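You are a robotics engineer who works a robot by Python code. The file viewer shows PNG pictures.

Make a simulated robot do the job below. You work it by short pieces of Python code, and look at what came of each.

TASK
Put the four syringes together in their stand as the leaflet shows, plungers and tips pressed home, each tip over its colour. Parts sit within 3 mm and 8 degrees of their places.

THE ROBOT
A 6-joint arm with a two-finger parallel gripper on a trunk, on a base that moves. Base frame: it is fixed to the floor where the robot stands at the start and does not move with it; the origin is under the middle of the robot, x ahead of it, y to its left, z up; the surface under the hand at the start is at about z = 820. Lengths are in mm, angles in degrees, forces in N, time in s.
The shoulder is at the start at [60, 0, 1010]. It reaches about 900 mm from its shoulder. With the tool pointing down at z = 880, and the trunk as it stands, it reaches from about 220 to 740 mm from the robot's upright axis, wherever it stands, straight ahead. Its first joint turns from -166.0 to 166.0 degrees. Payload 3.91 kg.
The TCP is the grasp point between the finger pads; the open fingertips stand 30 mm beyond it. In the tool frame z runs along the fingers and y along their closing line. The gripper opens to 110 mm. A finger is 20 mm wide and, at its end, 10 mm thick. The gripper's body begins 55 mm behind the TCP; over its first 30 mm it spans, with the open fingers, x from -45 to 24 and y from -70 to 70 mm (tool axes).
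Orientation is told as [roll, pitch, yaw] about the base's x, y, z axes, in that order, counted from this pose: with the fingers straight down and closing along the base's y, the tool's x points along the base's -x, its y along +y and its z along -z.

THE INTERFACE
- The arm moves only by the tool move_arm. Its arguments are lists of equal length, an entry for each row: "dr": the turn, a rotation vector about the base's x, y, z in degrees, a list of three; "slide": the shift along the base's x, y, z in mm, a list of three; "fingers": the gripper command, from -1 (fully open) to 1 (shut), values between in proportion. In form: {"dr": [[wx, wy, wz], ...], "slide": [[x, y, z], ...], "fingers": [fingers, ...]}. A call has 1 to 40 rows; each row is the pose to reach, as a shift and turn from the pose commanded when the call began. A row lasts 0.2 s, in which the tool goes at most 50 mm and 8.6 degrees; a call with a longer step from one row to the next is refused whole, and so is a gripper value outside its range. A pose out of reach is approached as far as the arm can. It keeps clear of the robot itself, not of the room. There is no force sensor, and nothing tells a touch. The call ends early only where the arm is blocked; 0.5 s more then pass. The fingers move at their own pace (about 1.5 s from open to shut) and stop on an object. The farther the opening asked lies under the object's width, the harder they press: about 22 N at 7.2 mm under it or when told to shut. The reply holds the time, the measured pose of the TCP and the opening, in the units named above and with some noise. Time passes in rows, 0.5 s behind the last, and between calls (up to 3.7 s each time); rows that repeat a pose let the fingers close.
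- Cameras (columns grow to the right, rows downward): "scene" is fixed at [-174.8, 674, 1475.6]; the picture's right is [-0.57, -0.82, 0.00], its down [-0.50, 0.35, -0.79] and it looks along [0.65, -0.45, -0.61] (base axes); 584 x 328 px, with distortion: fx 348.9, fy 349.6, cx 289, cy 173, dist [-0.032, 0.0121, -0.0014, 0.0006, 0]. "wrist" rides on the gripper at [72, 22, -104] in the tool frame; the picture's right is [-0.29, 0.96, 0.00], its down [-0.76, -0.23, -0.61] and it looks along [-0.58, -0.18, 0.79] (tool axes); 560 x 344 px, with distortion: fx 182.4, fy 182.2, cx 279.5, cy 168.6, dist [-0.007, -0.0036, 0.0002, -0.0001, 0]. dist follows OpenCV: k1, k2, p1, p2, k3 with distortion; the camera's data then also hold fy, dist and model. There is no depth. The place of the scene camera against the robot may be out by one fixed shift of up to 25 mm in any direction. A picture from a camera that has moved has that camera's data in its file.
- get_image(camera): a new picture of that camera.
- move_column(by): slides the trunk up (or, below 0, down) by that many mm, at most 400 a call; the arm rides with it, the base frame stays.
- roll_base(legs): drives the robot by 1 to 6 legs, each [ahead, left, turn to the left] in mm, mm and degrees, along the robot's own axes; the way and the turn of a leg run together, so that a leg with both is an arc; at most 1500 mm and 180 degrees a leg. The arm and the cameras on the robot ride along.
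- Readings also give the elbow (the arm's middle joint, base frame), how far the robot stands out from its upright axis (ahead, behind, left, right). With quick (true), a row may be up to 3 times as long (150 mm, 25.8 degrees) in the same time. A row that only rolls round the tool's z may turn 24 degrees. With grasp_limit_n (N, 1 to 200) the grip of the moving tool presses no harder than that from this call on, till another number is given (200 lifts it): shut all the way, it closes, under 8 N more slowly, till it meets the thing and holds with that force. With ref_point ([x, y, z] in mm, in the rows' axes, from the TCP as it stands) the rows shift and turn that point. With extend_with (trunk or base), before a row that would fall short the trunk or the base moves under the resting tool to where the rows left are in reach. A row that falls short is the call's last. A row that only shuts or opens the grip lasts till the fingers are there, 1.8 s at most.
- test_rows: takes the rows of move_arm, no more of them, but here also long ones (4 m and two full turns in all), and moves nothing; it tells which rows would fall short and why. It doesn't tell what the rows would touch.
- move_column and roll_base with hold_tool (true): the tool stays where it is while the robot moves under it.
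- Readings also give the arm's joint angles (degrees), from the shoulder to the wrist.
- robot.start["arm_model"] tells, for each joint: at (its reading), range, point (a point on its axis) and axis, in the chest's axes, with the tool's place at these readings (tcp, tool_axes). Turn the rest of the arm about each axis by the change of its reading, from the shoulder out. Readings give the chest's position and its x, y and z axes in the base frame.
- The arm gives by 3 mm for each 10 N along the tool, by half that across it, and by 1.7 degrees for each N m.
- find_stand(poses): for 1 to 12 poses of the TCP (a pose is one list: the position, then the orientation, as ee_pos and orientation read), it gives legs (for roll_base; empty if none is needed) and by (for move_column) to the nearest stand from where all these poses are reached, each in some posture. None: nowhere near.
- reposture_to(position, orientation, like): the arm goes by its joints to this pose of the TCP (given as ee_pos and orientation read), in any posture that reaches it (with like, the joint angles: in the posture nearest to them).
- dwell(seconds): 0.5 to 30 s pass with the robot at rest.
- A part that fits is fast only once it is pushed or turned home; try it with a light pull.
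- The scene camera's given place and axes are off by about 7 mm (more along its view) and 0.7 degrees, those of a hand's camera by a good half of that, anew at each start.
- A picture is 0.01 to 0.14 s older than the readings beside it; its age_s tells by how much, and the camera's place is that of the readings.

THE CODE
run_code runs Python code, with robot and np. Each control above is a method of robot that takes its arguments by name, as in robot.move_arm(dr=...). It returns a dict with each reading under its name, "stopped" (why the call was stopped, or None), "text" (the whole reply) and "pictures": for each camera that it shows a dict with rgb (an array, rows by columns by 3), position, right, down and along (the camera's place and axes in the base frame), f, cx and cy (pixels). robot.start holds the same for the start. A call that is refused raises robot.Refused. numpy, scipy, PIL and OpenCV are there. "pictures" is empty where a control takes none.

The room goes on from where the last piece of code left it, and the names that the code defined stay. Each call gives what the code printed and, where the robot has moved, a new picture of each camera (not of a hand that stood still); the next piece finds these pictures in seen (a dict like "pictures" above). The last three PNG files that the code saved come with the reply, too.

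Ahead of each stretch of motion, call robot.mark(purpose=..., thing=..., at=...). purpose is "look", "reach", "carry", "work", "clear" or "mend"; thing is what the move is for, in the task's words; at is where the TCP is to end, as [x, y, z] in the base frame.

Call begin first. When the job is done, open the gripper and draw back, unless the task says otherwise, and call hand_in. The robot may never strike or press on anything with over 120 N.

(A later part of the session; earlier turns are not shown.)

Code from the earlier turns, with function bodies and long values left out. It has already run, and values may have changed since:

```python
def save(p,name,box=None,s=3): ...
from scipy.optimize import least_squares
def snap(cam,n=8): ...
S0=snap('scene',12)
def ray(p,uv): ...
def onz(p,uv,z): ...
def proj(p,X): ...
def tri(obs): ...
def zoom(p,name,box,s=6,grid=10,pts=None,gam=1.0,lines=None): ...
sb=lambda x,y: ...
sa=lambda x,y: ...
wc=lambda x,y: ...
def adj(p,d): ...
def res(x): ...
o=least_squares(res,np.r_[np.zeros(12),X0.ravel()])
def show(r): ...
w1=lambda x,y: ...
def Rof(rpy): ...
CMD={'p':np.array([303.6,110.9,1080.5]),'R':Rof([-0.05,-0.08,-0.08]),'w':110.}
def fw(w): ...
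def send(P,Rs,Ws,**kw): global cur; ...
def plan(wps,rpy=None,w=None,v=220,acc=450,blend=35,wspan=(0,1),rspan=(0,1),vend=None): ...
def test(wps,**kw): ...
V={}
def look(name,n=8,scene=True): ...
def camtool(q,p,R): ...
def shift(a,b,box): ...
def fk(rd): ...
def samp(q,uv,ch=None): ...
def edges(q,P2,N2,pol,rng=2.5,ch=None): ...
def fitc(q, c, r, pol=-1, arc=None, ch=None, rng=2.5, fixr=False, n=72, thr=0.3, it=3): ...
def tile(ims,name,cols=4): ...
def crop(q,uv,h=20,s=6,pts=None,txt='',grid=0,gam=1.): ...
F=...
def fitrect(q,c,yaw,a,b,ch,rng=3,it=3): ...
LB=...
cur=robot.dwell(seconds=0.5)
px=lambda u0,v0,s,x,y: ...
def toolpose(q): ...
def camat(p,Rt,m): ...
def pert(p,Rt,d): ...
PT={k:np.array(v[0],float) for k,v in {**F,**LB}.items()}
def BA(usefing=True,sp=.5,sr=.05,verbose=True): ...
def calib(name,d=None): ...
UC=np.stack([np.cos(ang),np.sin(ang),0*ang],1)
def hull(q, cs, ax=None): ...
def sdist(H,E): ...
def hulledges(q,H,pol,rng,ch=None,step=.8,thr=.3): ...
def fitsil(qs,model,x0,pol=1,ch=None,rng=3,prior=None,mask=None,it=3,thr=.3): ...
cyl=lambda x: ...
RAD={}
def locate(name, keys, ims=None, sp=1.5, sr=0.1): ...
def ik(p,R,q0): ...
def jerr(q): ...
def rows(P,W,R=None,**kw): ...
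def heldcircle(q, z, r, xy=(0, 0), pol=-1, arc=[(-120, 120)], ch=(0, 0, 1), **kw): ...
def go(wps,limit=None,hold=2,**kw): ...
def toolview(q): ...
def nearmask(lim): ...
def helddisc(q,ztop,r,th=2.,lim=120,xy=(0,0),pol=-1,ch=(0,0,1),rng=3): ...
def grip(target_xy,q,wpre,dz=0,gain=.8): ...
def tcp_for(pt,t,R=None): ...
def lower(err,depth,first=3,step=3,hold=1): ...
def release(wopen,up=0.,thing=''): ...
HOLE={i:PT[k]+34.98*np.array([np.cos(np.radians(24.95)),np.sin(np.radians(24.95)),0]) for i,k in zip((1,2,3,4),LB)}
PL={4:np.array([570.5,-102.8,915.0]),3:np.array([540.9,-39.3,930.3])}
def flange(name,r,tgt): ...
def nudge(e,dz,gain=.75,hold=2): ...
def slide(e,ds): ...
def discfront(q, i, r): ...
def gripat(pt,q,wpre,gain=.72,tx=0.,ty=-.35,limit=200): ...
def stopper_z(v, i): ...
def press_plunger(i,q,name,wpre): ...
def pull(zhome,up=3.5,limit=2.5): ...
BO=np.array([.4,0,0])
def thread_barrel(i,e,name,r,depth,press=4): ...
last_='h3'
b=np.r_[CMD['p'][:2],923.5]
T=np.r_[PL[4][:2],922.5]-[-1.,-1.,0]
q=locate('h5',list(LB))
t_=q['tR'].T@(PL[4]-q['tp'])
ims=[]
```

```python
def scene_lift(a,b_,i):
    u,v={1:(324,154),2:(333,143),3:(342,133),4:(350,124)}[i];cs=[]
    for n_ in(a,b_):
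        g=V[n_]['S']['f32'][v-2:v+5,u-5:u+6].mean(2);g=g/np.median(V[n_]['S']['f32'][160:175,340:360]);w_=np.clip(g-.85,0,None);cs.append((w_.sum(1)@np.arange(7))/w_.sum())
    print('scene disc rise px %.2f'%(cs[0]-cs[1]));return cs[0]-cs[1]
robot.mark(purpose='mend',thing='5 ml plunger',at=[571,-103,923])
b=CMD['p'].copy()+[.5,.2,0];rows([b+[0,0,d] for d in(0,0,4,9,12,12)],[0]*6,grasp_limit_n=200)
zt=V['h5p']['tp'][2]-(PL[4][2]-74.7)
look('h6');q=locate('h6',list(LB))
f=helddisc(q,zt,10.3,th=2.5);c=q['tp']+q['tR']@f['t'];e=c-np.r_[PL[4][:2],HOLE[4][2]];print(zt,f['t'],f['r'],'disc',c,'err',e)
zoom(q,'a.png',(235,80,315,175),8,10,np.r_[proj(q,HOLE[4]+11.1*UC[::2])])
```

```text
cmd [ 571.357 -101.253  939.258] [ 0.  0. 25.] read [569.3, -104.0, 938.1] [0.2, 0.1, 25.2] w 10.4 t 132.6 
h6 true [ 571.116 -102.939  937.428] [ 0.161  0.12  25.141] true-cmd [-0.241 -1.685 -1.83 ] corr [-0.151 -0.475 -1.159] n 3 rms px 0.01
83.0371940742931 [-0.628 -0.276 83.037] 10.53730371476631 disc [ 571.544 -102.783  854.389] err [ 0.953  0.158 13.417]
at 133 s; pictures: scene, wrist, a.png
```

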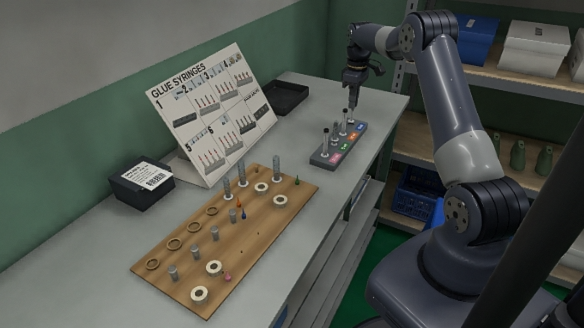

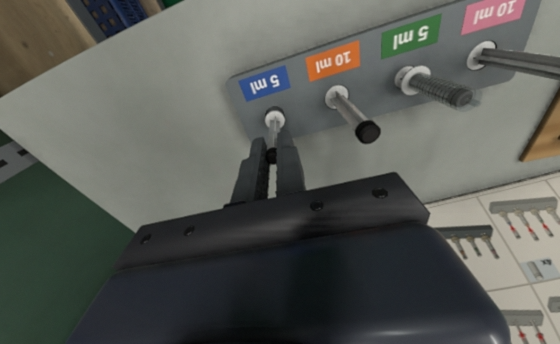

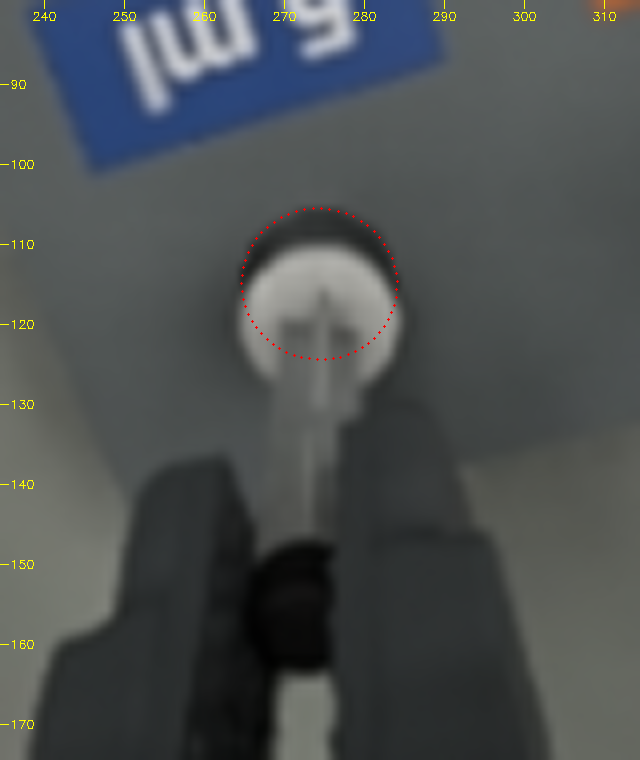

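```python
zh=922.6;b=np.r_[CMD['p'][:2]-[.65,.2],zh]
rows([b+[0,0,d] for d in(12,8.5,5.5,3,0,-3,-6,-8,-8)],[0]*9)
look('h7p');locate('h7p',list(LB))
pull(zh,up=4)
look('h7l');locate('h7l',list(LB))
for v in('h7p','h7l'):
    f,off_,lift=discfront(V[v],4,10.3);print(v,'tcp z %.2f'%V[v]['tp'][2],'disc lift %.2f'%lift,'head z %.2f'%stopper_z(v,4))
scene_lift('h5p','h7p',4);scene_lift('h7p','h7l',4)
tile([zoom(V[v],None,(245,95,305,175),8,10) for v in('h7p','h7l')],'a.png')
```

```text
cmd [ 570.707 -101.453  914.6  ] [ 0.  0. 25.] read [568.3, -104.2, 922.2] [0.0, -0.1, 25.2] w 10.4 t 134.5 
h7p true [ 570.186 -103.316  923.029] [-0.012 -0.094 25.103] true-cmd [-0.521 -1.863  8.429] corr [ 0.613 -0.43   0.311] n 3 rms px 0.01
cmd [ 570.707 -101.453  922.6  ] [ 0.  0. 25.] read [568.3, -104.1, 922.2] [-0.1, -0.1, 25.2] w 10.4 t 135.1 
cmd [ 570.707 -101.453  926.6  ] [ 0.  0. 25.] read [570.2, -104.5, 927.0] [0.1, 0.3, 25.0] w 11.4 t 136.5 
h7l true [ 570.763 -103.249  925.71 ] [ 0.086  0.027 25.068] true-cmd [ 0.056 -1.796 -0.89 ] corr [ 0.086  1.065 -1.302] n 3 rms px 0.03
h7p tcp z 923.03 disc lift -0.55 head z 906.01
h7l tcp z 925.71 disc lift -0.42 head z 907.31
scene disc rise px -0.04
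scene disc rise px 0.01
at 137 s; pictures: scene, wrist, a.png
```

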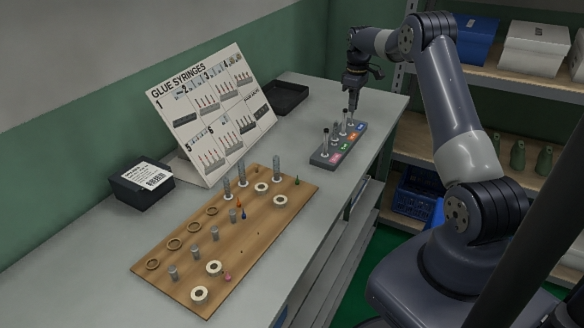

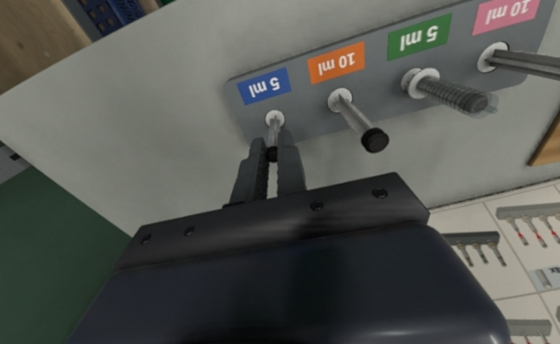

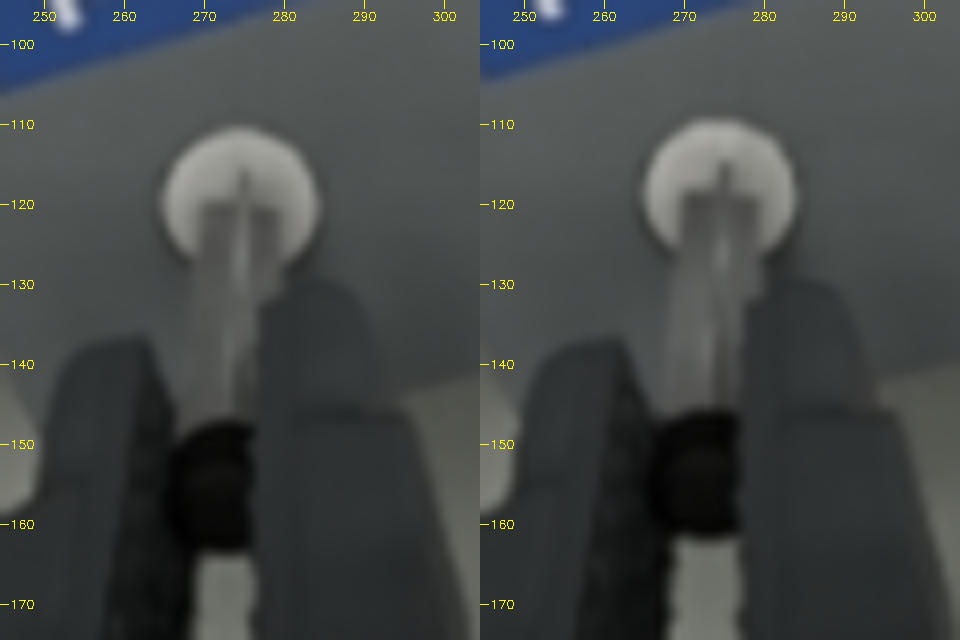

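```python
robot.mark(purpose='clear',thing='5 ml plunger',at=[571,-103,980])
b=CMD['p'].copy();rows([b,b+[0,0,2]],[22,33],grasp_limit_n=200)
def fetch_barrel(k,i,name,marks,small):
    global zt,last_
    B=PT[k];zg=895.5 if small else 910.5;r_=12.9 if small else 14.7;thing='5 ml barrel' if small else '10 ml barrel'
    robot.mark(purpose='reach',thing=thing,at=[B[0],B[1],zg])
    T=np.r_[B[:2],zg]+[1.2,1,0]
    go([[*CMD['p'][:2],992],[*T[:2],985],T],w=36 if small else 40,blend=26,v=250,wspan=(0,.3))
    look(name+'1');q=locate(name+'1',marks+[k])
    t_=q['tR'].T@(B-q['tp']);print('in tool',t_);assert np.abs(t_[:2]).max()<5
    gripat(B,q,22 if small else 26)
    look(name+'2');q=locate(name+'2',marks)
    zt=q['tp'][2]-B[2];f=helddisc(q,zt,r_,lim=100);print(f['t'],f['r'],f['rms'])
    assert abs(cur['gripper_width']-(15 if small else 18.7))<1.5
    T=tcp_for(PL[i]+BO+[0,0,8.5],f['t'])-[-1.,-1.3,.3]
    robot.mark(purpose='carry',thing=thing,at=list(T-[0,0,66 if small else 81]))
    zc=zt+2+952
    go([[*CMD['p'][:2],zc],[*T[:2],zc+2],T],blend=24,v=230)
    last_=name+'3';q,e,f=flange(last_,r_,PL[i]+BO)
    zoom(q,'a.png',(200,70,350,190),7,10,f['E']);return q,e,f
q,e,f=fetch_barrel('bar4',4,'i',['bar3','bar2','ringA','ringB'],True)
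```

```text
cmd [ 570.707 -101.453  928.6  ] [ 0.  0. 25.] read [569.7, -103.0, 928.9] [0.1, 0.3, 25.0] w 32.3 t 137.6 
cmd [493.23  411.089 895.5  ] [ 0.  0. 25.] read [491.7, 409.6, 896.5] [-0.2, 0.2, 25.1] w 35.5 t 142.1 
i1 true [491.787 410.403 893.618] [-0.277  0.231 25.008] true-cmd [-1.443 -0.685 -1.882] corr [-0.34   0.375 -0.954] n 4 rms px 0.03
in tool [-0.348 -0.074 64.74 ]
cmd [493.299 411.091 895.5  ] [ 0.  0. 25.] read [490.0, 407.8, 894.4] [-0.1, 0.0, 25.0] w 14.8 t 143.8 
i2 true [491.803 409.461 894.163] [-0.127  0.047 25.016] true-cmd [-1.496 -1.63  -1.337] corr [-1.003  0.244  0.024] n 3 rms px 0.03
[-0.738  0.003 65.285] 12.879339394480557 0.10293428973283517
cmd [ 571.324 -101.957  987.785] [ 0.  0. 25.] read [567.4, -102.8, 986.1] [-0.1, 0.0, 25.0] w 14.8 t 148.3 
i3 true [ 568.839 -102.63   985.714] [-0.012 -0.007 25.066] true-cmd [-2.484 -0.673 -2.071] corr [ 0.833 -1.069  0.314] n 4 rms px 0.02
  held [-0.742  0.084 65.285] r 12.99 err [-1.502  0.694  6.129]
at 148 s; pictures: scene, wrist, a.png
```

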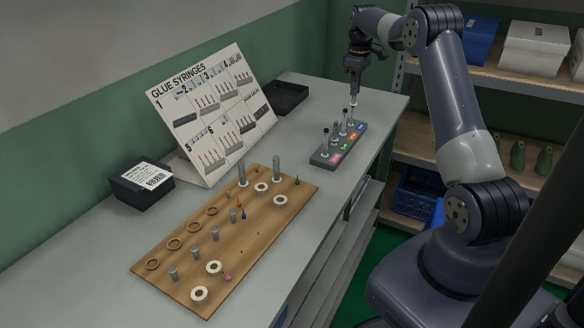

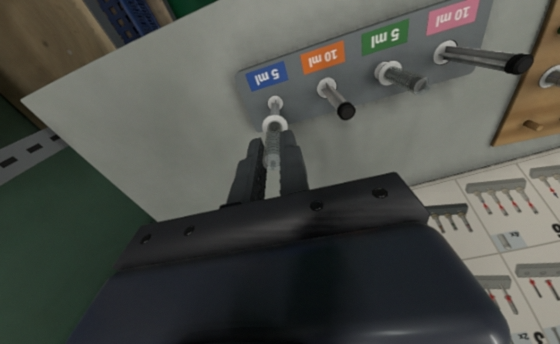

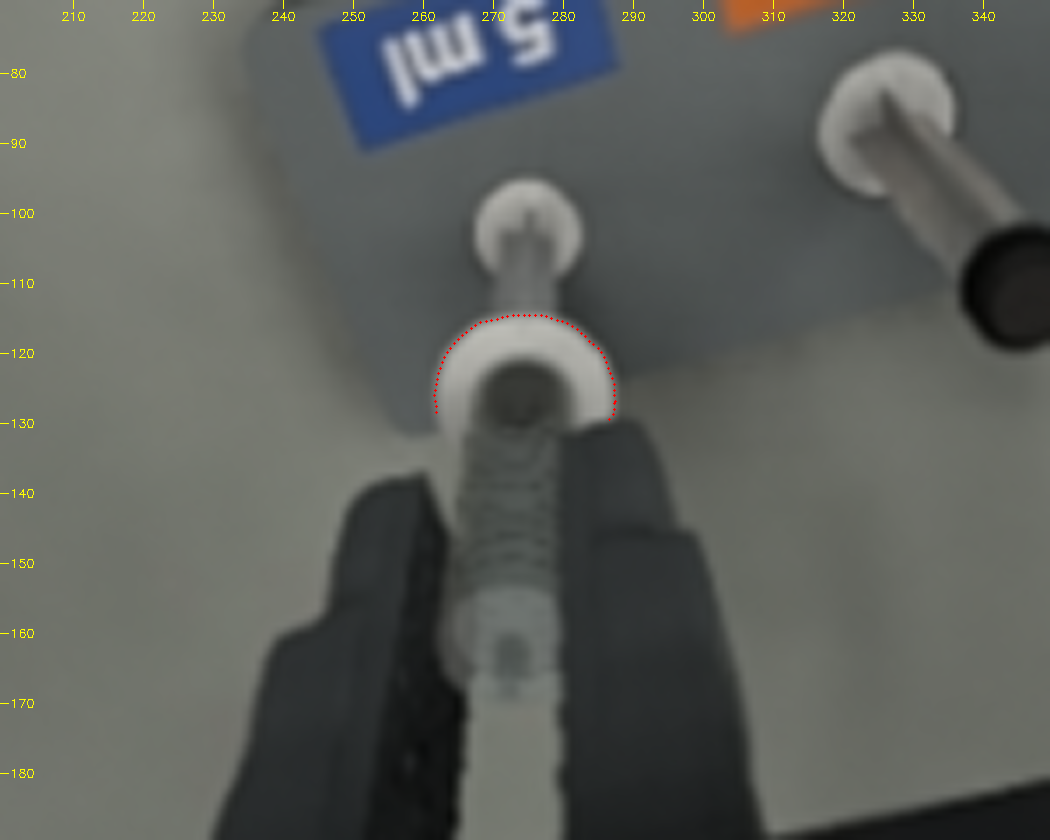

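```python
MUS={4:np.array([-.8,-1.3]),3:np.array([-.6,-1.4]),2:np.array([-.7,-1.1]),1:np.array([-1.5,-.3])}
def corr(q,e,mu):
    now=(q['tp']-q['cmd'][0])[:2]
    return -.88*np.array(e[:2])+.35*(now-mu)
def down(q,e,mu,zs,hold=0):
    # zs: true heights of the TCP to pass
    xy=CMD['p'][:2]+corr(q,e,mu);zs=list(zs)+[zs[-1]]*hold
    return rows([np.r_[xy,z-.4] for z in zs],[CMD['w']]*len(zs))
def thread_barrel(i,q,e,name,r,depth,press=1.5):
    z0=q['tp'][2]-e[2];off=q['tp'][2]-q['cmd'][0][2]-.4
    down(q,e,MUS[i],[z0+e[2]-.7-off*.5,z0+min(e[2]-1.5,4.8)-off*.3,z0+4,z0+1.5,z0-1,z0-3.5],hold=1)
    q,e,f=flange(name,r,PL[i]+BO)
    if e[2]>-1: print('NOT IN');return False
    zh=z0-depth;zs=list(np.linspace(q['tp'][2]-3,zh+4,int(np.ceil((q['tp'][2]-7-zh)/9))+1))+[zh+1.5,zh-press]
    down(q,e*.7,MUS[i],zs,hold=1)
    look(name+'p');q=locate(name+'p',list(LB));print('flange',q['tp']+q['tR']@f['t']-PL[i])
    zoom(q,'a.png',(235,80,315,180),8,10)
    return True
ok=thread_barrel(4,q,e,'i4',12.9,57.2)
```

```text
cmd [ 572.056 -102.348  975.685] [ 0.  0. 25.] read [570.7, -103.9, 976.1] [0.0, 0.1, 25.0] w 14.8 t 150.1 
i4 true [ 571.337 -103.489  975.311] [ 0.     0.142 25.057] true-cmd [-0.72  -1.141 -0.374] corr [-0.166  0.843 -0.915] n 4 rms px 0.03
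  held [-0.761  0.079 65.285] r 13.00 err [ 0.855 -0.221 -4.276]
cmd [ 571.558 -102.156  920.485] [ 0.  0. 25.] read [570.2, -102.8, 923.2] [-0.1, 0.0, 25.0] w 14.8 t 152.1 
i4p true [ 570.999 -102.982  923.021] [-0.091 -0.003 25.048] true-cmd [-0.559 -0.826  2.536] corr [-0.807 -0.365  1.075] n 3 rms px 0.01
flange [  1.111   0.261 -56.564]
at 152 s; pictures: scene, wrist, a.png
```

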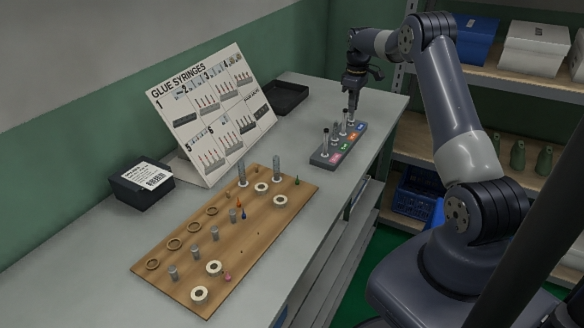

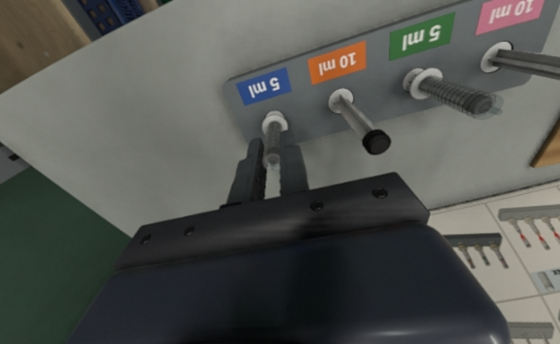

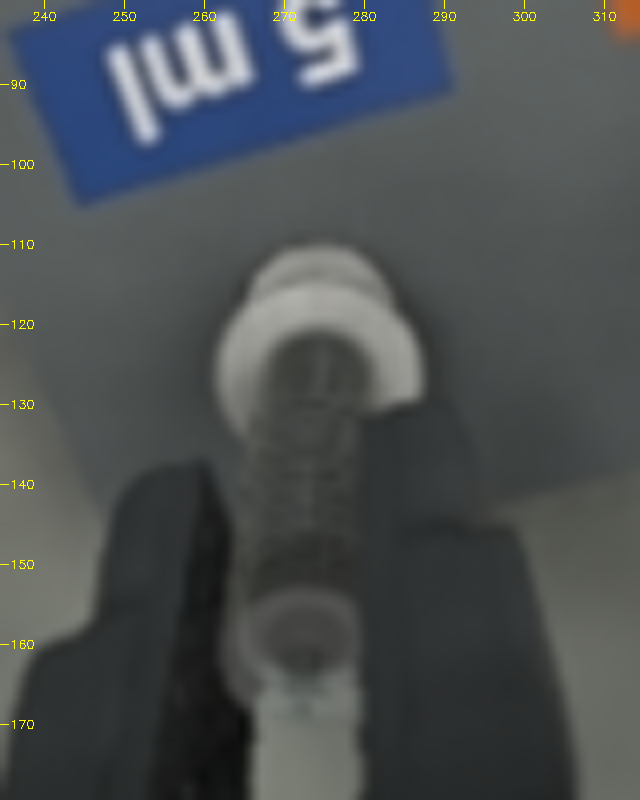

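```python
robot.mark(purpose='clear',thing='5 ml barrel',at=[571,-103,990])
release(34,1.8)
q,e,f=fetch_barrel('bar2',3,'j',['bar3','ringA','ringB','Lpink','Lgreen'],False)
```

```text
cmd [ 571.558 -102.156  922.285] [ 0.  0. 25.] read [570.6, -103.6, 921.3] [0.0, 0.3, 25.0] w 34.2 t 153.0 
cmd [480.767 264.111 910.5  ] [ 0.  0. 25.] read [479.9, 263.8, 911.6] [0.1, 0.1, 24.9] w 40.1 t 156.9 
j1 true [481.024 265.366 911.001] [ 0.166  0.192 25.023] true-cmd [0.258 1.255 0.501] corr [ 1.108  0.446 -0.761] n 5 rms px 0.11
in tool [ 2.    -1.664 82.209]
cmd [479.61  262.716 910.5  ] [ 0.  0. 25.] read [476.8, 261.2, 909.7] [0.0, 0.4, 24.9] w 18.6 t 158.5 
j2 true [479.342 262.529 910.573] [ 0.075  0.301 24.996] true-cmd [-0.268 -0.187  0.073] corr [ 0.136 -0.234  0.099] n 4 rms px 0.09
[-1.892 -0.239 81.779] 14.655993665736037 0.08769200777307203
cmd [ 540.454  -38.784 1019.279] [ 0.  0. 25.] read [539.5, -38.9, 1022.3] [0.0, 0.3, 24.9] w 18.5 t 162.4 
j3 true [ 541.486  -38.384 1021.082] [ 0.061  0.256 24.952] true-cmd [1.032 0.399 1.802] corr [ 0.949  0.73  -0.656] n 4 rms px 0.02
  held [-1.587 -0.105 81.779] r 14.66 err [1.331 1.616 9.996]
at 162 s; pictures: scene, wrist, a.png
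```

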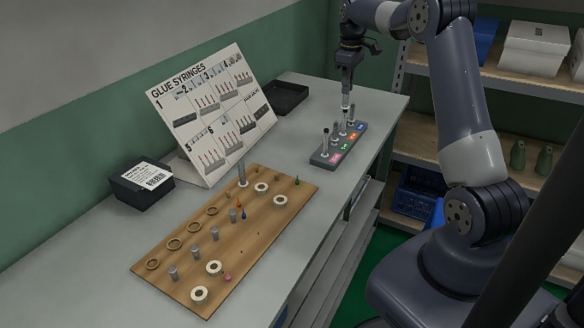

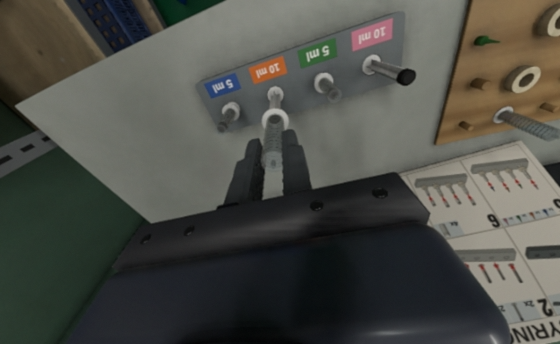

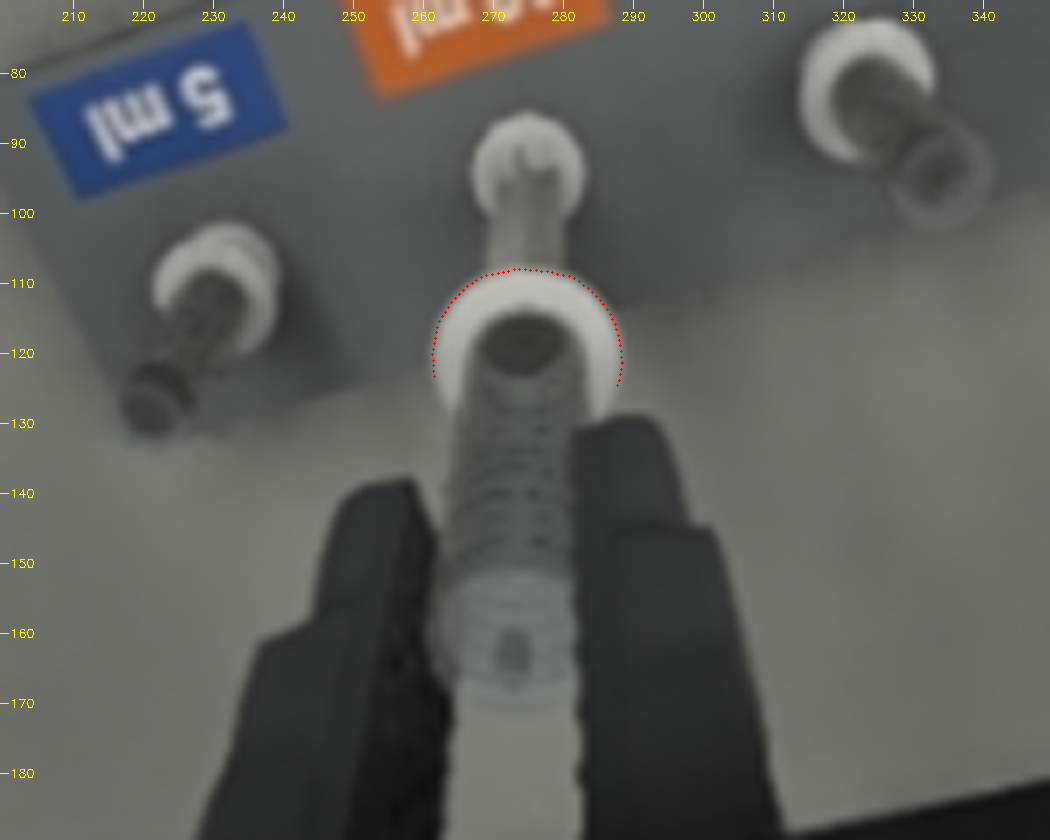

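```python
def corr(q,e,mu):
    now=(q['tp']-q['cmd'][0])[:2]
    return -np.array(e[:2])+.75*(now-mu)
def thread_barrel(i,q,e,name,r,depth,press=1.5):
    z0=q['tp'][2]-e[2];off=q['tp'][2]-q['cmd'][0][2]-.4
    hs=list(np.linspace(e[2]-1,4,4))+[1.5,-1,-3.5]
    down(q,e,MUS[i],[z0+h-off*k for h,k in zip(hs,[.6,.4,.2,0,0,0,0])],hold=1)
    q,e,f=flange(name,r,PL[i]+BO)
    if e[2]>-1: print('NOT IN');return False
    zh=z0-depth;zs=list(np.linspace(q['tp'][2]-3,zh+4,int(np.ceil((q['tp'][2]-7-zh)/9))+1))+[zh+1.5,zh-press]
    down(q,e*.8,MUS[i],zs,hold=1)
    look(name+'p');q=locate(name+'p',list(LB));print('flange',q['tp']+q['tR']@f['t']-PL[i])
    zoom(q,'a.png',(235,80,315,180),8,10)
    return True
ok=thread_barrel(3,q,e,'j4',14.7,72.2)
```

```text
cmd [ 540.347  -39.05  1007.186] [ 0.  0. 25.] read [539.4, -39.8, 1007.0] [-0.1, 0.4, 24.9] w 18.5 t 164.1 
j4 true [ 539.999  -39.098 1008.706] [-0.093  0.305 24.92 ] true-cmd [-0.348 -0.048  1.521] corr [-0.342  2.217  0.944] n 4 rms px 0.02
  held [-1.643 -0.127 81.779] r 14.72 err [-0.067  0.677 -2.38 ]
cmd [540.589 -38.577 936.986] [ 0.  0. 25.] read [538.8, -39.7, 939.9] [-0.3, -0.2, 24.9] w 18.5 t 166.4 
j4p true [539.233 -39.241 939.909] [-0.256 -0.029 24.977] true-cmd [-1.356 -0.664  2.923] corr [-0.048  0.327 -1.229] n 4 rms px 0.01
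flange [  0.098   0.525 -71.168]
at 166 s; pictures: scene, wrist, a.png
```

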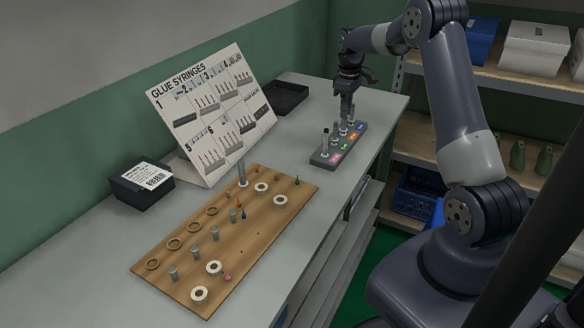

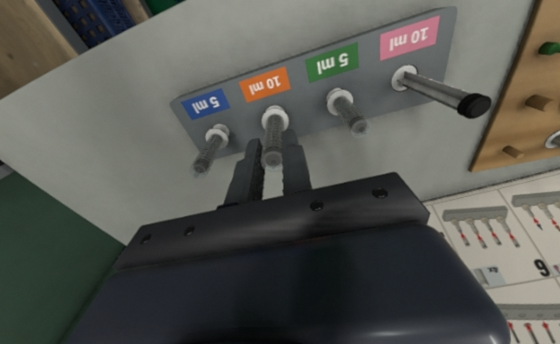

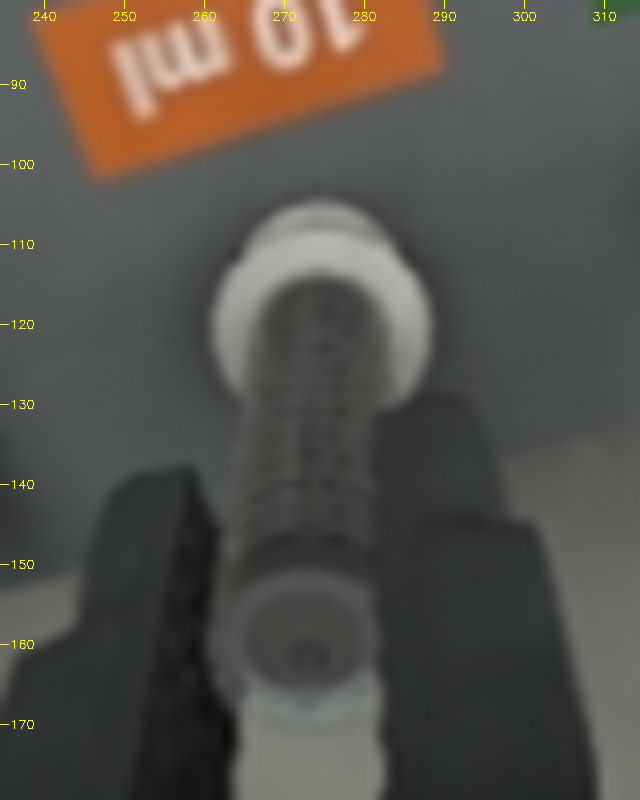

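```python
robot.mark(purpose='clear',thing='10 ml barrel',at=[541,-39,992])
release(38,2)
q,e,f=fetch_barrel('bar3',1,'k',['ringA','ringB'],False)
```

```text
cmd [540.589 -38.577 938.986] [ 0.  0. 25.] read [536.3, -39.8, 939.9] [0.4, 0.1, 24.9] w 38.1 t 167.3 
cmd [519.038 351.495 910.5  ] [ 0.  0. 25.] read [517.3, 348.5, 912.7] [0.2, 0.2, 25.0] w 39.9 t 171.1 
k1 true [517.574 349.263 911.401] [ 0.139  0.149 24.9  ] true-cmd [-1.464 -2.233  0.901] corr [-0.326  0.191  0.538] n 2 rms px 0.01
in tool [-0.973  0.806 82.48 ]
cmd [519.122 352.611 910.5  ] [ 0.  0. 25.] read [517.6, 350.0, 911.5] [0.1, 0.3, 25.0] w 18.2 t 172.6 
k2 true [518.113 350.513 910.418] [ 0.003  0.287 24.917] true-cmd [-1.009 -2.099 -0.082] corr [-0.254 -0.082 -0.022] n 1 rms px 0.00
[-0.74  -0.261 81.497] 14.55078655656767 0.09471031775382849
cmd [ 482.073   88.539 1018.997] [ 0.  0. 25.] read [482.1, 84.8, 1021.8] [0.1, 0.3, 25.0] w 18.2 t 175.7 
k3 true [ 481.548   85.344 1020.736] [ 0.116  0.234 24.979] true-cmd [-0.524 -3.195  1.739] corr [ 0.598  0.252 -0.912] n 4 rms px 0.01
  held [-0.605 -0.243 81.497] r 14.57 err [-0.025 -1.927  9.937]
at 176 s; pictures: scene, wrist, a.png
```

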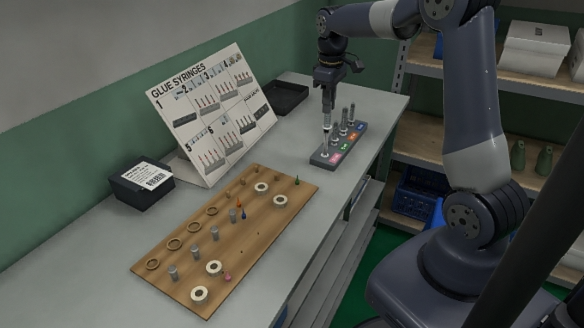

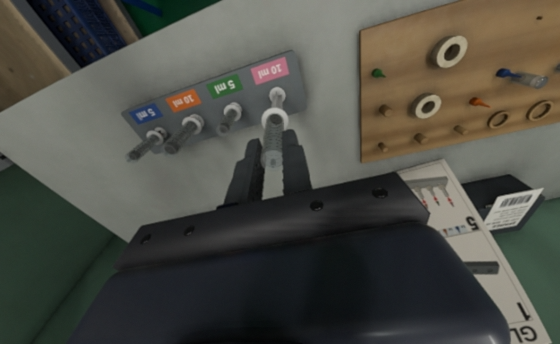

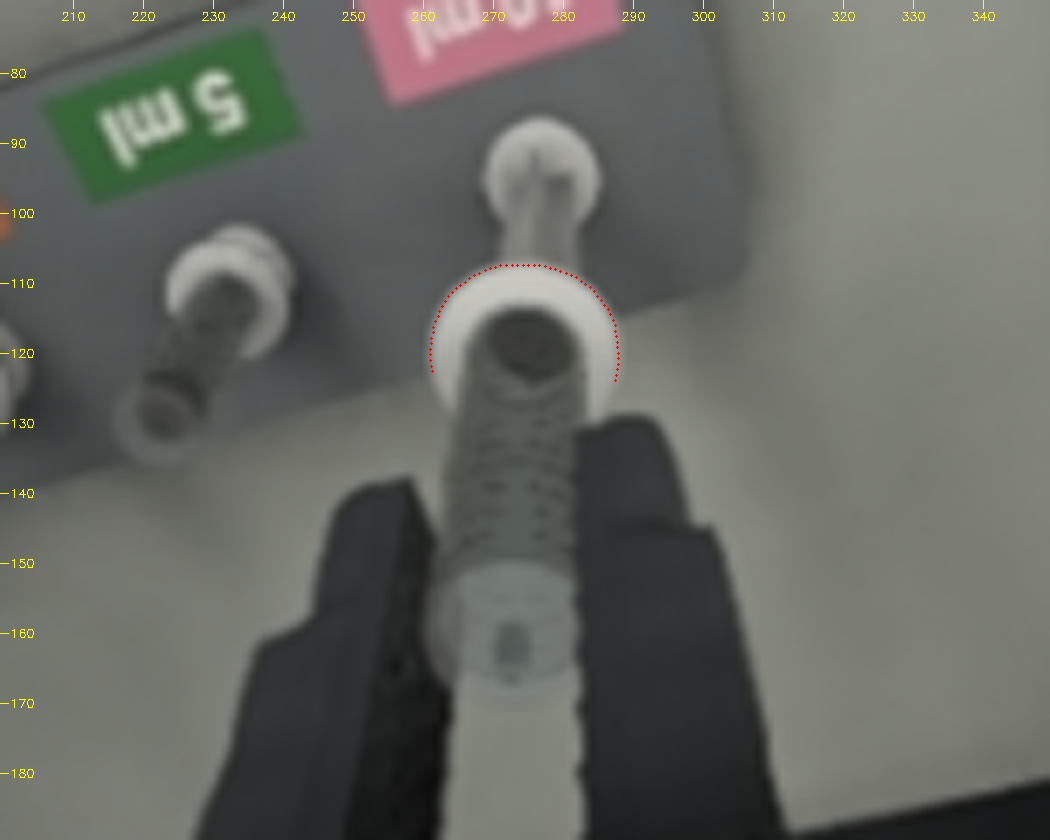

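```python
z0=q['tp'][2]-e[2]
down(q,e,np.array([-1.1,-.9]),[z0+h for h in(8,6.7,5.5,5)],hold=1)
q,e,f=flange('k3b',14.7,PL[1]+BO)
now=(q['tp']-q['cmd'][0])[:2];MUS[1]=.5*now+.5*np.array([-1.3,-.6]);print(MUS[1])
def thread_barrel(i,q,e,name,r,depth,press=1.5):
    z0=q['tp'][2]-e[2]
    hs=[e[2]-.5,min(e[2]-1,4),1.5,-1,-3.5]
    down(q,e,MUS[i],[z0+h-.5 for h in hs],hold=1)
    q,e,f=flange(name,r,PL[i]+BO)
    if e[2]>-1: print('NOT IN');return False
    zh=z0-depth;zs=list(np.linspace(q['tp'][2]-3,zh+4,int(np.ceil((q['tp'][2]-7-zh)/9))+1))+[zh+1.5,zh-press]
    down(q,e*.8,MUS[i],zs,hold=1)
    look(name+'p');q=locate(name+'p',list(LB));print('flange',q['tp']+q['tR']@f['t']-PL[i])
    zoom(q,'a.png',(235,80,315,180),8,10)
    return True
if np.linalg.norm(e[:2])<1.5: ok=thread_barrel(1,q,e,'k4',14.7,71.7)
```

```text
cmd [ 482.53    88.745 1015.399] [ 0.  0. 25.] read [479.7, 85.7, 1015.9] [0.1, 0.3, 25.0] w 18.2 t 176.8 
k3b true [ 481.752   86.708 1016.114] [-0.011  0.194 24.953] true-cmd [-0.778 -2.037  0.715] corr [-0.184  0.071  0.25 ] n 4 rms px 0.02
  held [-0.663 -0.254 81.497] r 14.61 err [ 0.364 -0.689  5.315]
[-1.039 -1.318]
cmd [ 482.362   88.895 1006.399] [ 0.  0. 25.] read [481.4, 86.1, 1007.7] [0.2, 0.3, 25.0] w 18.2 t 178.1 
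k4 true [ 481.721   87.115 1007.199] [ 0.048  0.327 24.976] true-cmd [-0.641 -1.78   0.8  ] corr [ 0.562  0.453 -0.261] n 4 rms px 0.02
  held [-0.727 -0.193 81.497] r 14.67 err [ 0.158 -0.203 -3.601]
cmd [482.534  88.711 937.199] [ 0.  0. 25.] read [479.5, 86.4, 940.3] [0.1, 0.2, 25.0] w 18.2 t 180.4 
k4p true [480.901  86.957 939.536] [-0.041  0.228 24.93 ] true-cmd [-1.633 -1.754  2.337] corr [-0.308  0.357  0.504] n 4 rms px 0.01
flange [ -0.082  -0.417 -71.263]
at 180 s; pictures: scene, wrist, a.png
```

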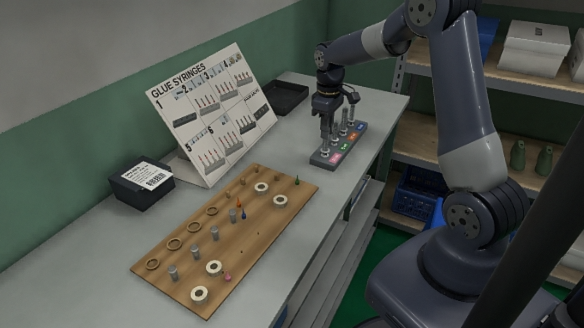

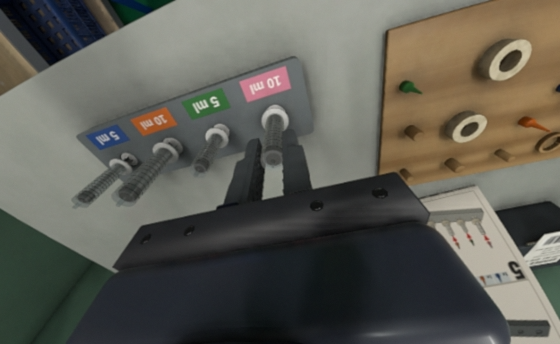

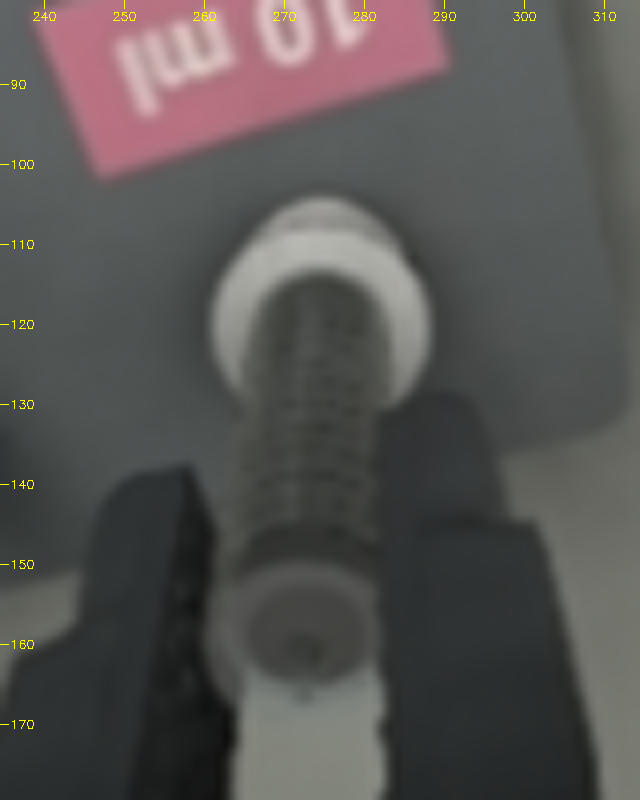

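```python
so={}
Sb=adj(S0,o.x[:6]+np.array([-3,3,5,0,0,0]))
for k in F:
    f=fitc(Sb,PT[k],RAD.get(k,F[k][1]),-1,arc=None if k[0]=='r' else [(-120,120)],ch=(0,0,1),rng=3)
    if f and f['rms']<.2: so[k]=f['uv']
for k in LB:
    f=fitrect(Sb,PT[k],24.9,11.3,25.2,LB[k][1],rng=2.5)
    if f: so[k]=f['uv']
g=lambda d:(proj(adj(S0,d),np.array([PT[k] for k in so]))-np.array(list(so.values()))).ravel()
o2=least_squares(lambda d:np.r_[g(d)/.15,d[:3]/20,d[3:]/.6],o.x[:6],loss='soft_l1');SD=o2.x;print(SD,len(so),np.round(g(SD),2))
SC=adj(S0,SD)
def scal(q): return adj(q,SD)
for k,uv in(('ringA',(962,358)),('ringB',(848,281)),('ringC',(564,762)),('ringD',(475,921))):
    c=onz(SC,sb(*uv),841.6);f=fitc(SC,c,18.4,-1,ch=(0,0,1));g_=fitc(SC,f['c'],9,1,rng=2);print(k,f['c'],f['r'],'bore',g_['r'],g_['c']-f['c'])
    if k not in PT: PT[k]=f['c'];RAD[k]=18.4
for k,vs in(('ringA',['a1','e3','k3']),('ringB',['a1','f1','e3','k3'])):
    print(k,[round(fitc(V[v],PT[k],9,1,rng=2)['r'],2) for v in vs])
for k in('ringC','ringD'):
    print(k,[(v,proj(V[v],PT[k])[0].round()) for v in V if 'tp' in V[v] and 0<proj(V[v],PT[k])[0][0]<560 and -5<proj(V[v],PT[k])[0][1]<200 and (PT[k]-V[v]['position'])@V[v]['along']>0])
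# ring height
for v in('e3','k4p','c1'):
    q=V[v]
    for k in('ringA','ringB'):
        f=fitc(q,PT[k]-[0,0,14.5],18.4,1,arc=[(-35,35)],rng=3,fixr=True,it=1,ch=(1,0,-1))
        if f: print(v,k,'foot z',least_squares(lambda z:np.linalg.norm(onz(q,f['E'],z[0])[:,:2]-PT[k][:2],axis=1)-18.4,[827.],loss='cauchy').x)
zoom(V['k4p'],'a.png',(370,20,560,190),7,10,np.r_[proj(V['k4p'],PT['ringA']-[0,0,14.7]+18.4*UC),proj(V['k4p'],PT['ringB']-[0,0,14.7]+18.4*UC)])
```

```text
[ -1.58   -0.772 -27.547   0.284  -0.368   0.037] 13 [ 0.02 -0.03 -0.06  0.01 -0.02  0.06 -0.01 -0.01 -0.    0.01  0.   -0.02  0.06 -0.18  0.15 -0.1   0.06  0.02 -0.17  0.16 -0.1   0.1  -0.16  0.24  0.67 -0.78]
ringA [390.344 310.713 841.6  ] 18.227019019534264 bore 9.778179588112062 [ 0.113 -0.243  0.   ]
ringB [462.956 323.762 841.6  ] 18.286997654268244 bore 9.906212760258734 [0.258 0.013 0.   ]
ringC [296.542 543.753 841.6  ] 16.637506992471444 bore 7.929381992342229 [ 0.389 -0.133  0.   ]
ringD [254.416 596.003 841.6  ] 16.659420452552236 bore 8.001174245685387 [ 0.278 -0.073  0.   ]
ringA [np.float64(9.62), np.float64(9.84), np.float64(9.76)]
ringB [np.float64(9.58), np.float64(9.9), np.float64(9.72), np.float64(9.66)]
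ringC [('w0', array([540.,  -0.])), ('a1', array([471.,  -4.])), ('e3', array([544.,  80.])), ('e4', array([512.,  91.])), ('e5', array([484., 102.])), ('g3', array([483., 104.])), ('g3p', array([478., 104.])), ('g3l', array([495.,  98.])), ('g4', array([558.,  73.])), ('g5p', array([477., 105.])), ('g5l', array([485., 102.])), ('h3', array([531.,  76.])), ('h4', array([472., 101.])), ('j1', array([546.,  26.])), ('j2', array([549.,  28.])), ('j3', array([464.,  97.])), ('j4', array([369., 135.])), ('k4p', array([482., 103.]))]
ringD [('k4', array([551.,  55.]))]
e3 ringA foot z [827.181]
e3 ringB foot z [826.947]
k4p ringA foot z [826.352]
k4p ringB foot z [826.953]
c1 ringA foot z [826.599]
c1 ringB foot z [826.986]
at 180 s; pictures: a.png
```

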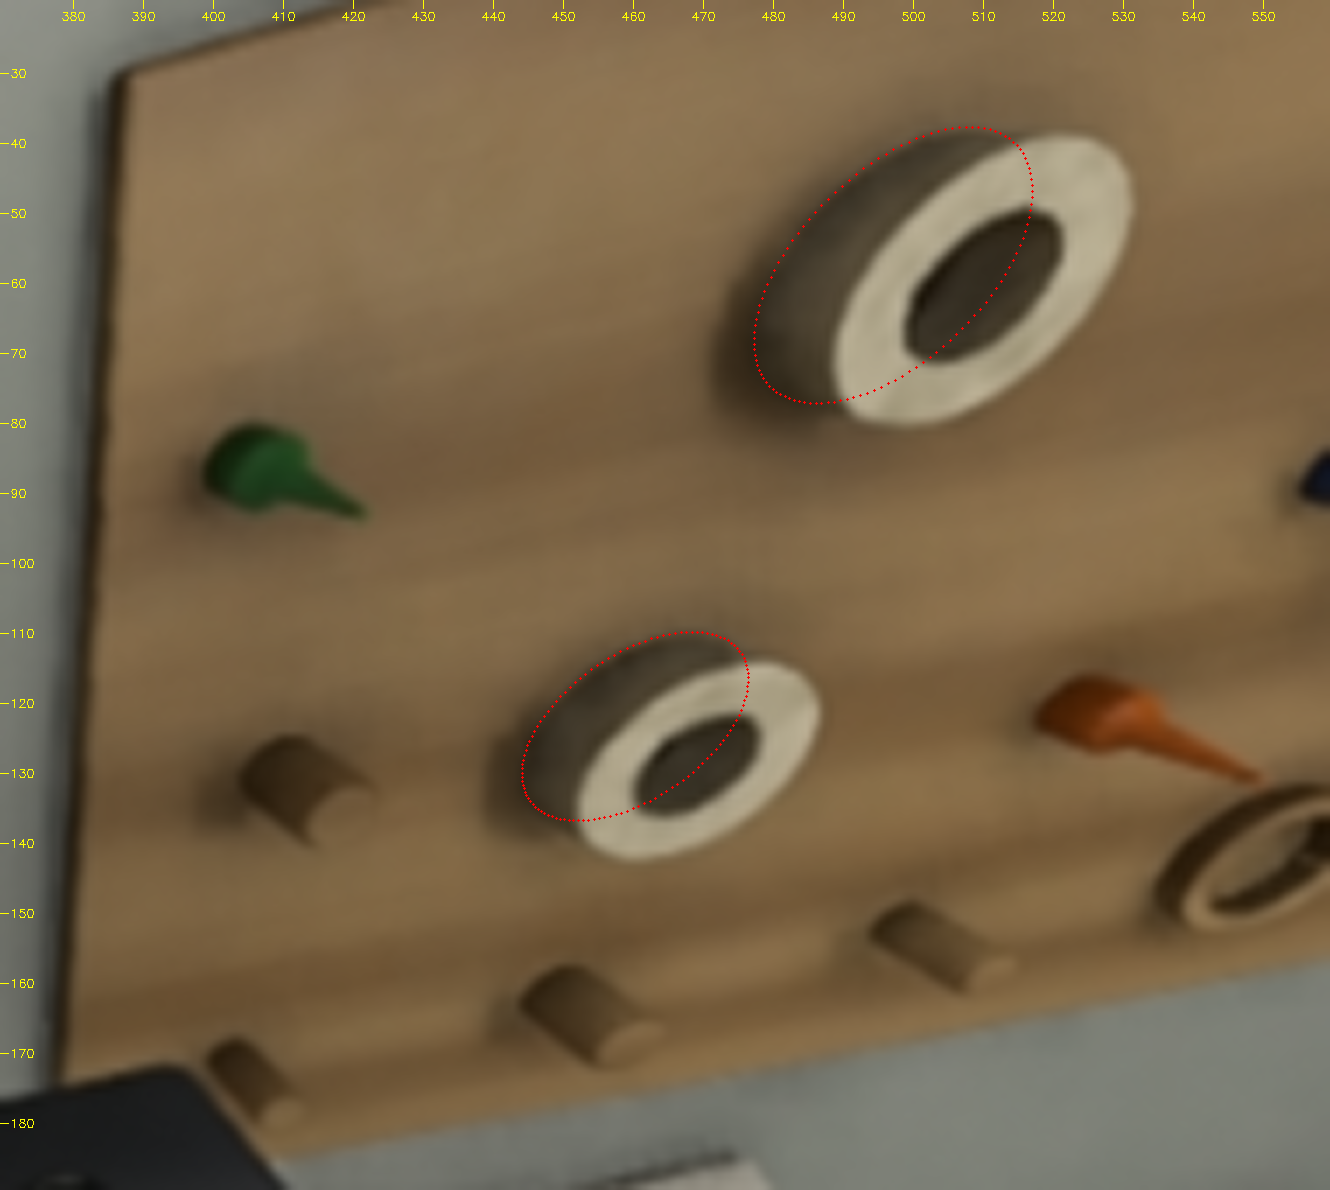

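```python
RAD['ringC']=RAD['ringD']=16.8
RB={1:9.4,2:7.6,3:9.4,4:7.6};RF={1:14.65,2:12.9,3:14.65,4:12.9};RD={1:12.3,2:10.3,3:12.3,4:10.3};ZS={1:933.9,2:918.9,3:933.9,4:918.9}
def barrel_xy(i,vs,ims=None,occl=None):
    qs=[V[v] for v in vs]
    def mk(q,E,x):
        d=sdist(hull(q,[(np.r_[PL[i][:2],840.],RD[i])]),E)>1.3
        b=sdist(hull(q,[([x[0],x[1],857.5],RB[i]),([x[0],x[1],ZS[i]],RB[i])]),E)>1.3
        m=d&b
        if occl is not None: m&=occl(q,E)
        return m
    x,Es,e=fitsil(qs,lambda x:[([x[0],x[1],x[2]],x[3]),([x[0],x[1],x[2]-1.],x[3])],[*PL[i][:2],857.6,RF[i]],pol=-1,ch=(0,0,1),mask=mk,prior=[9,9,.15 if len(qs)<3 else .5,.1],rng=2.5)
    print('barrel',i,'off',x[:2]-PL[i][:2],'z %.2f r %.2f rms %.2f'%(x[2],x[3],e),[len(E) for E in Es])
    if ims is not None:
        for v,q,E in zip(vs,qs,Es):ims.append(crop(q,proj(q,np.r_[x[:2],885])[0],32,5,np.r_[E,proj(q,np.r_[x[:2],ZS[i]]+RB[i]*UC[::5])],v+' %d'%i))
    return x[:2]
ims=[];BX={}
BX[2]=barrel_xy(2,['h7l','i3','i4p','j3','j4p','k3','k4p'],ims)
BX[4]=barrel_xy(4,['j3','j4p','k3','k4p'],ims)
BX[3]=barrel_xy(3,['k3','k4','k4p'],ims)
tile(ims,'a.png',5)
```

```text
barrel 2 off [-0.105 -0.41 ] z 858.09 r 12.75 rms 0.10 [52, 36, 52, 28, 40, 24, 33]
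barrel 4 off [ 0.689 -0.321] z 857.61 r 12.85 rms 0.10 [23, 28, 20, 28]
barrel 3 off [ 0.153 -0.659] z 857.46 r 14.58 rms 0.01 [22, 25, 24]
at 180 s; pictures: a.png
```

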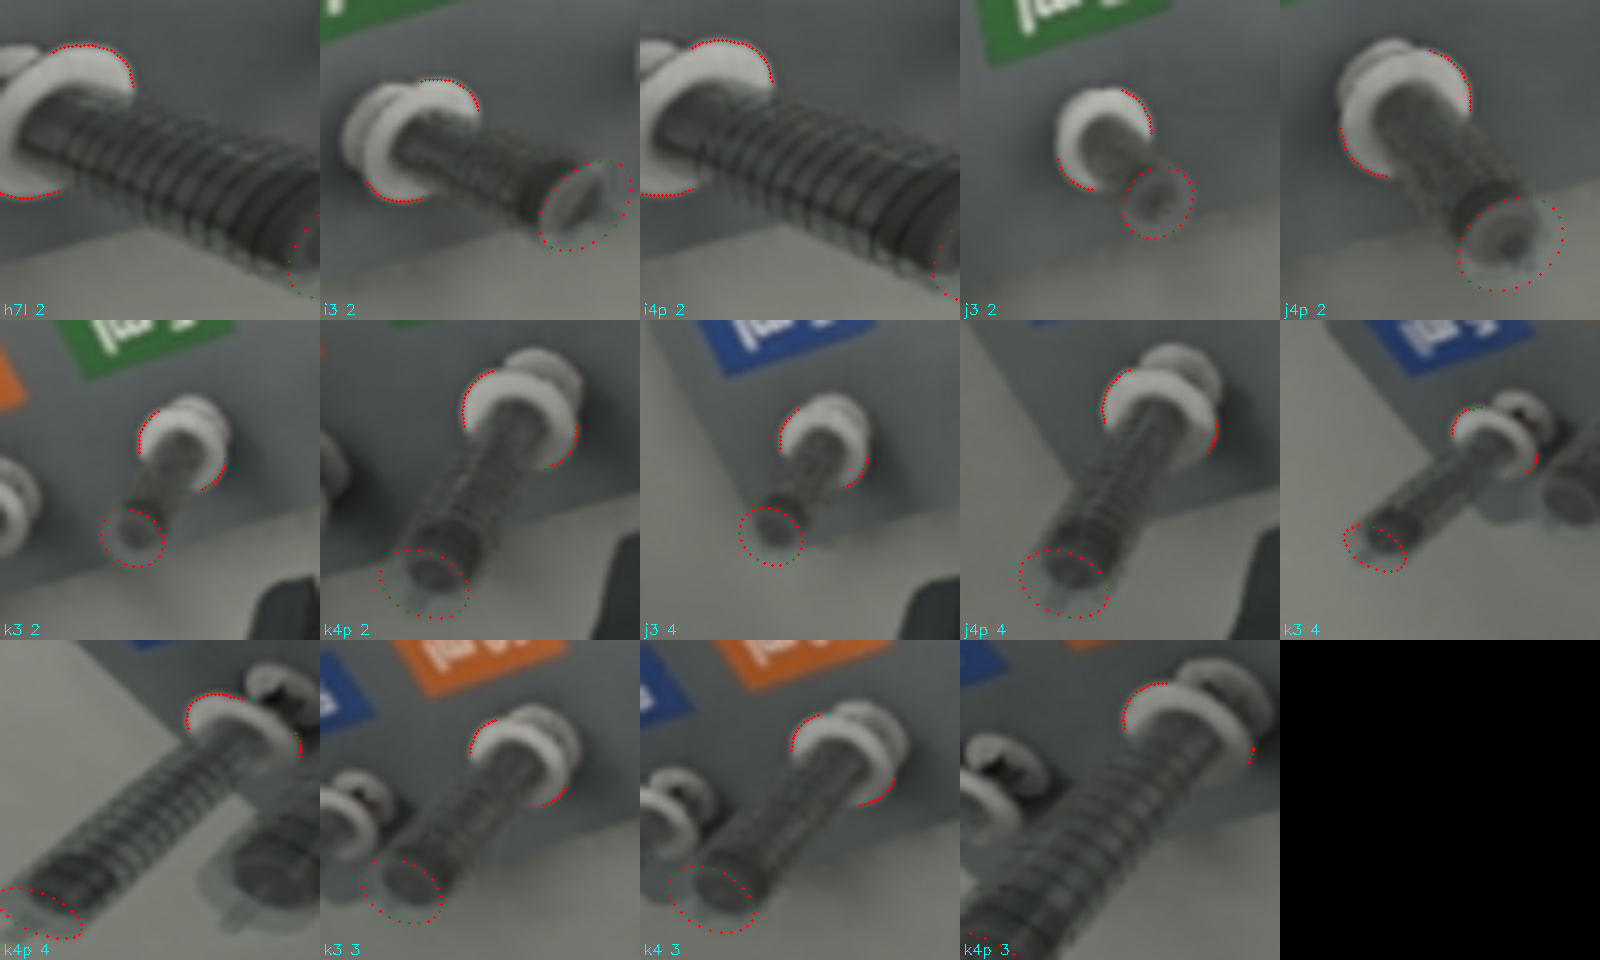

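```python
robot.mark(purpose='clear',thing='10 ml barrel',at=[482,87,990])
release(38,1.7)
k='ringB';B=PT[k]
robot.mark(purpose='reach',thing='10 ml ring',at=[B[0],B[1],862])
T=np.r_[B[:2],862.5]+[1.2,1,0]
go([[*CMD['p'][:2],992],[*(T[:2]+[3,-30]),975],[*T[:2],915],T],w=54,blend=30,v=220,wspan=(0.15,.6))
look('l1');q=locate('l1',['ringA','ringB'])
print('in tool',q['tR'].T@(B-q['tp']))
zoom(q,'a.png',(200,70,350,200),7,10)
```

```text
cmd [482.534  88.711 938.899] [ 0.  0. 25.] read [480.1, 86.3, 940.7] [0.1, 0.3, 25.0] w 38.3 t 181.5 
cmd [464.177 324.926 862.5  ] [ 0.  0. 25.] read [460.6, 321.5, 860.4] [0.3, 0.3, 24.9] w 53.7 t 184.2 
l1 true [461.42  322.312 860.046] [ 0.237  0.345 24.745] true-cmd [-2.757 -2.614 -2.454] corr [-0.425 -0.083 -0.335] n 2 rms px 0.03
in tool [-2.201  0.738 18.412]
at 184 s; pictures: scene, wrist, a.png
```

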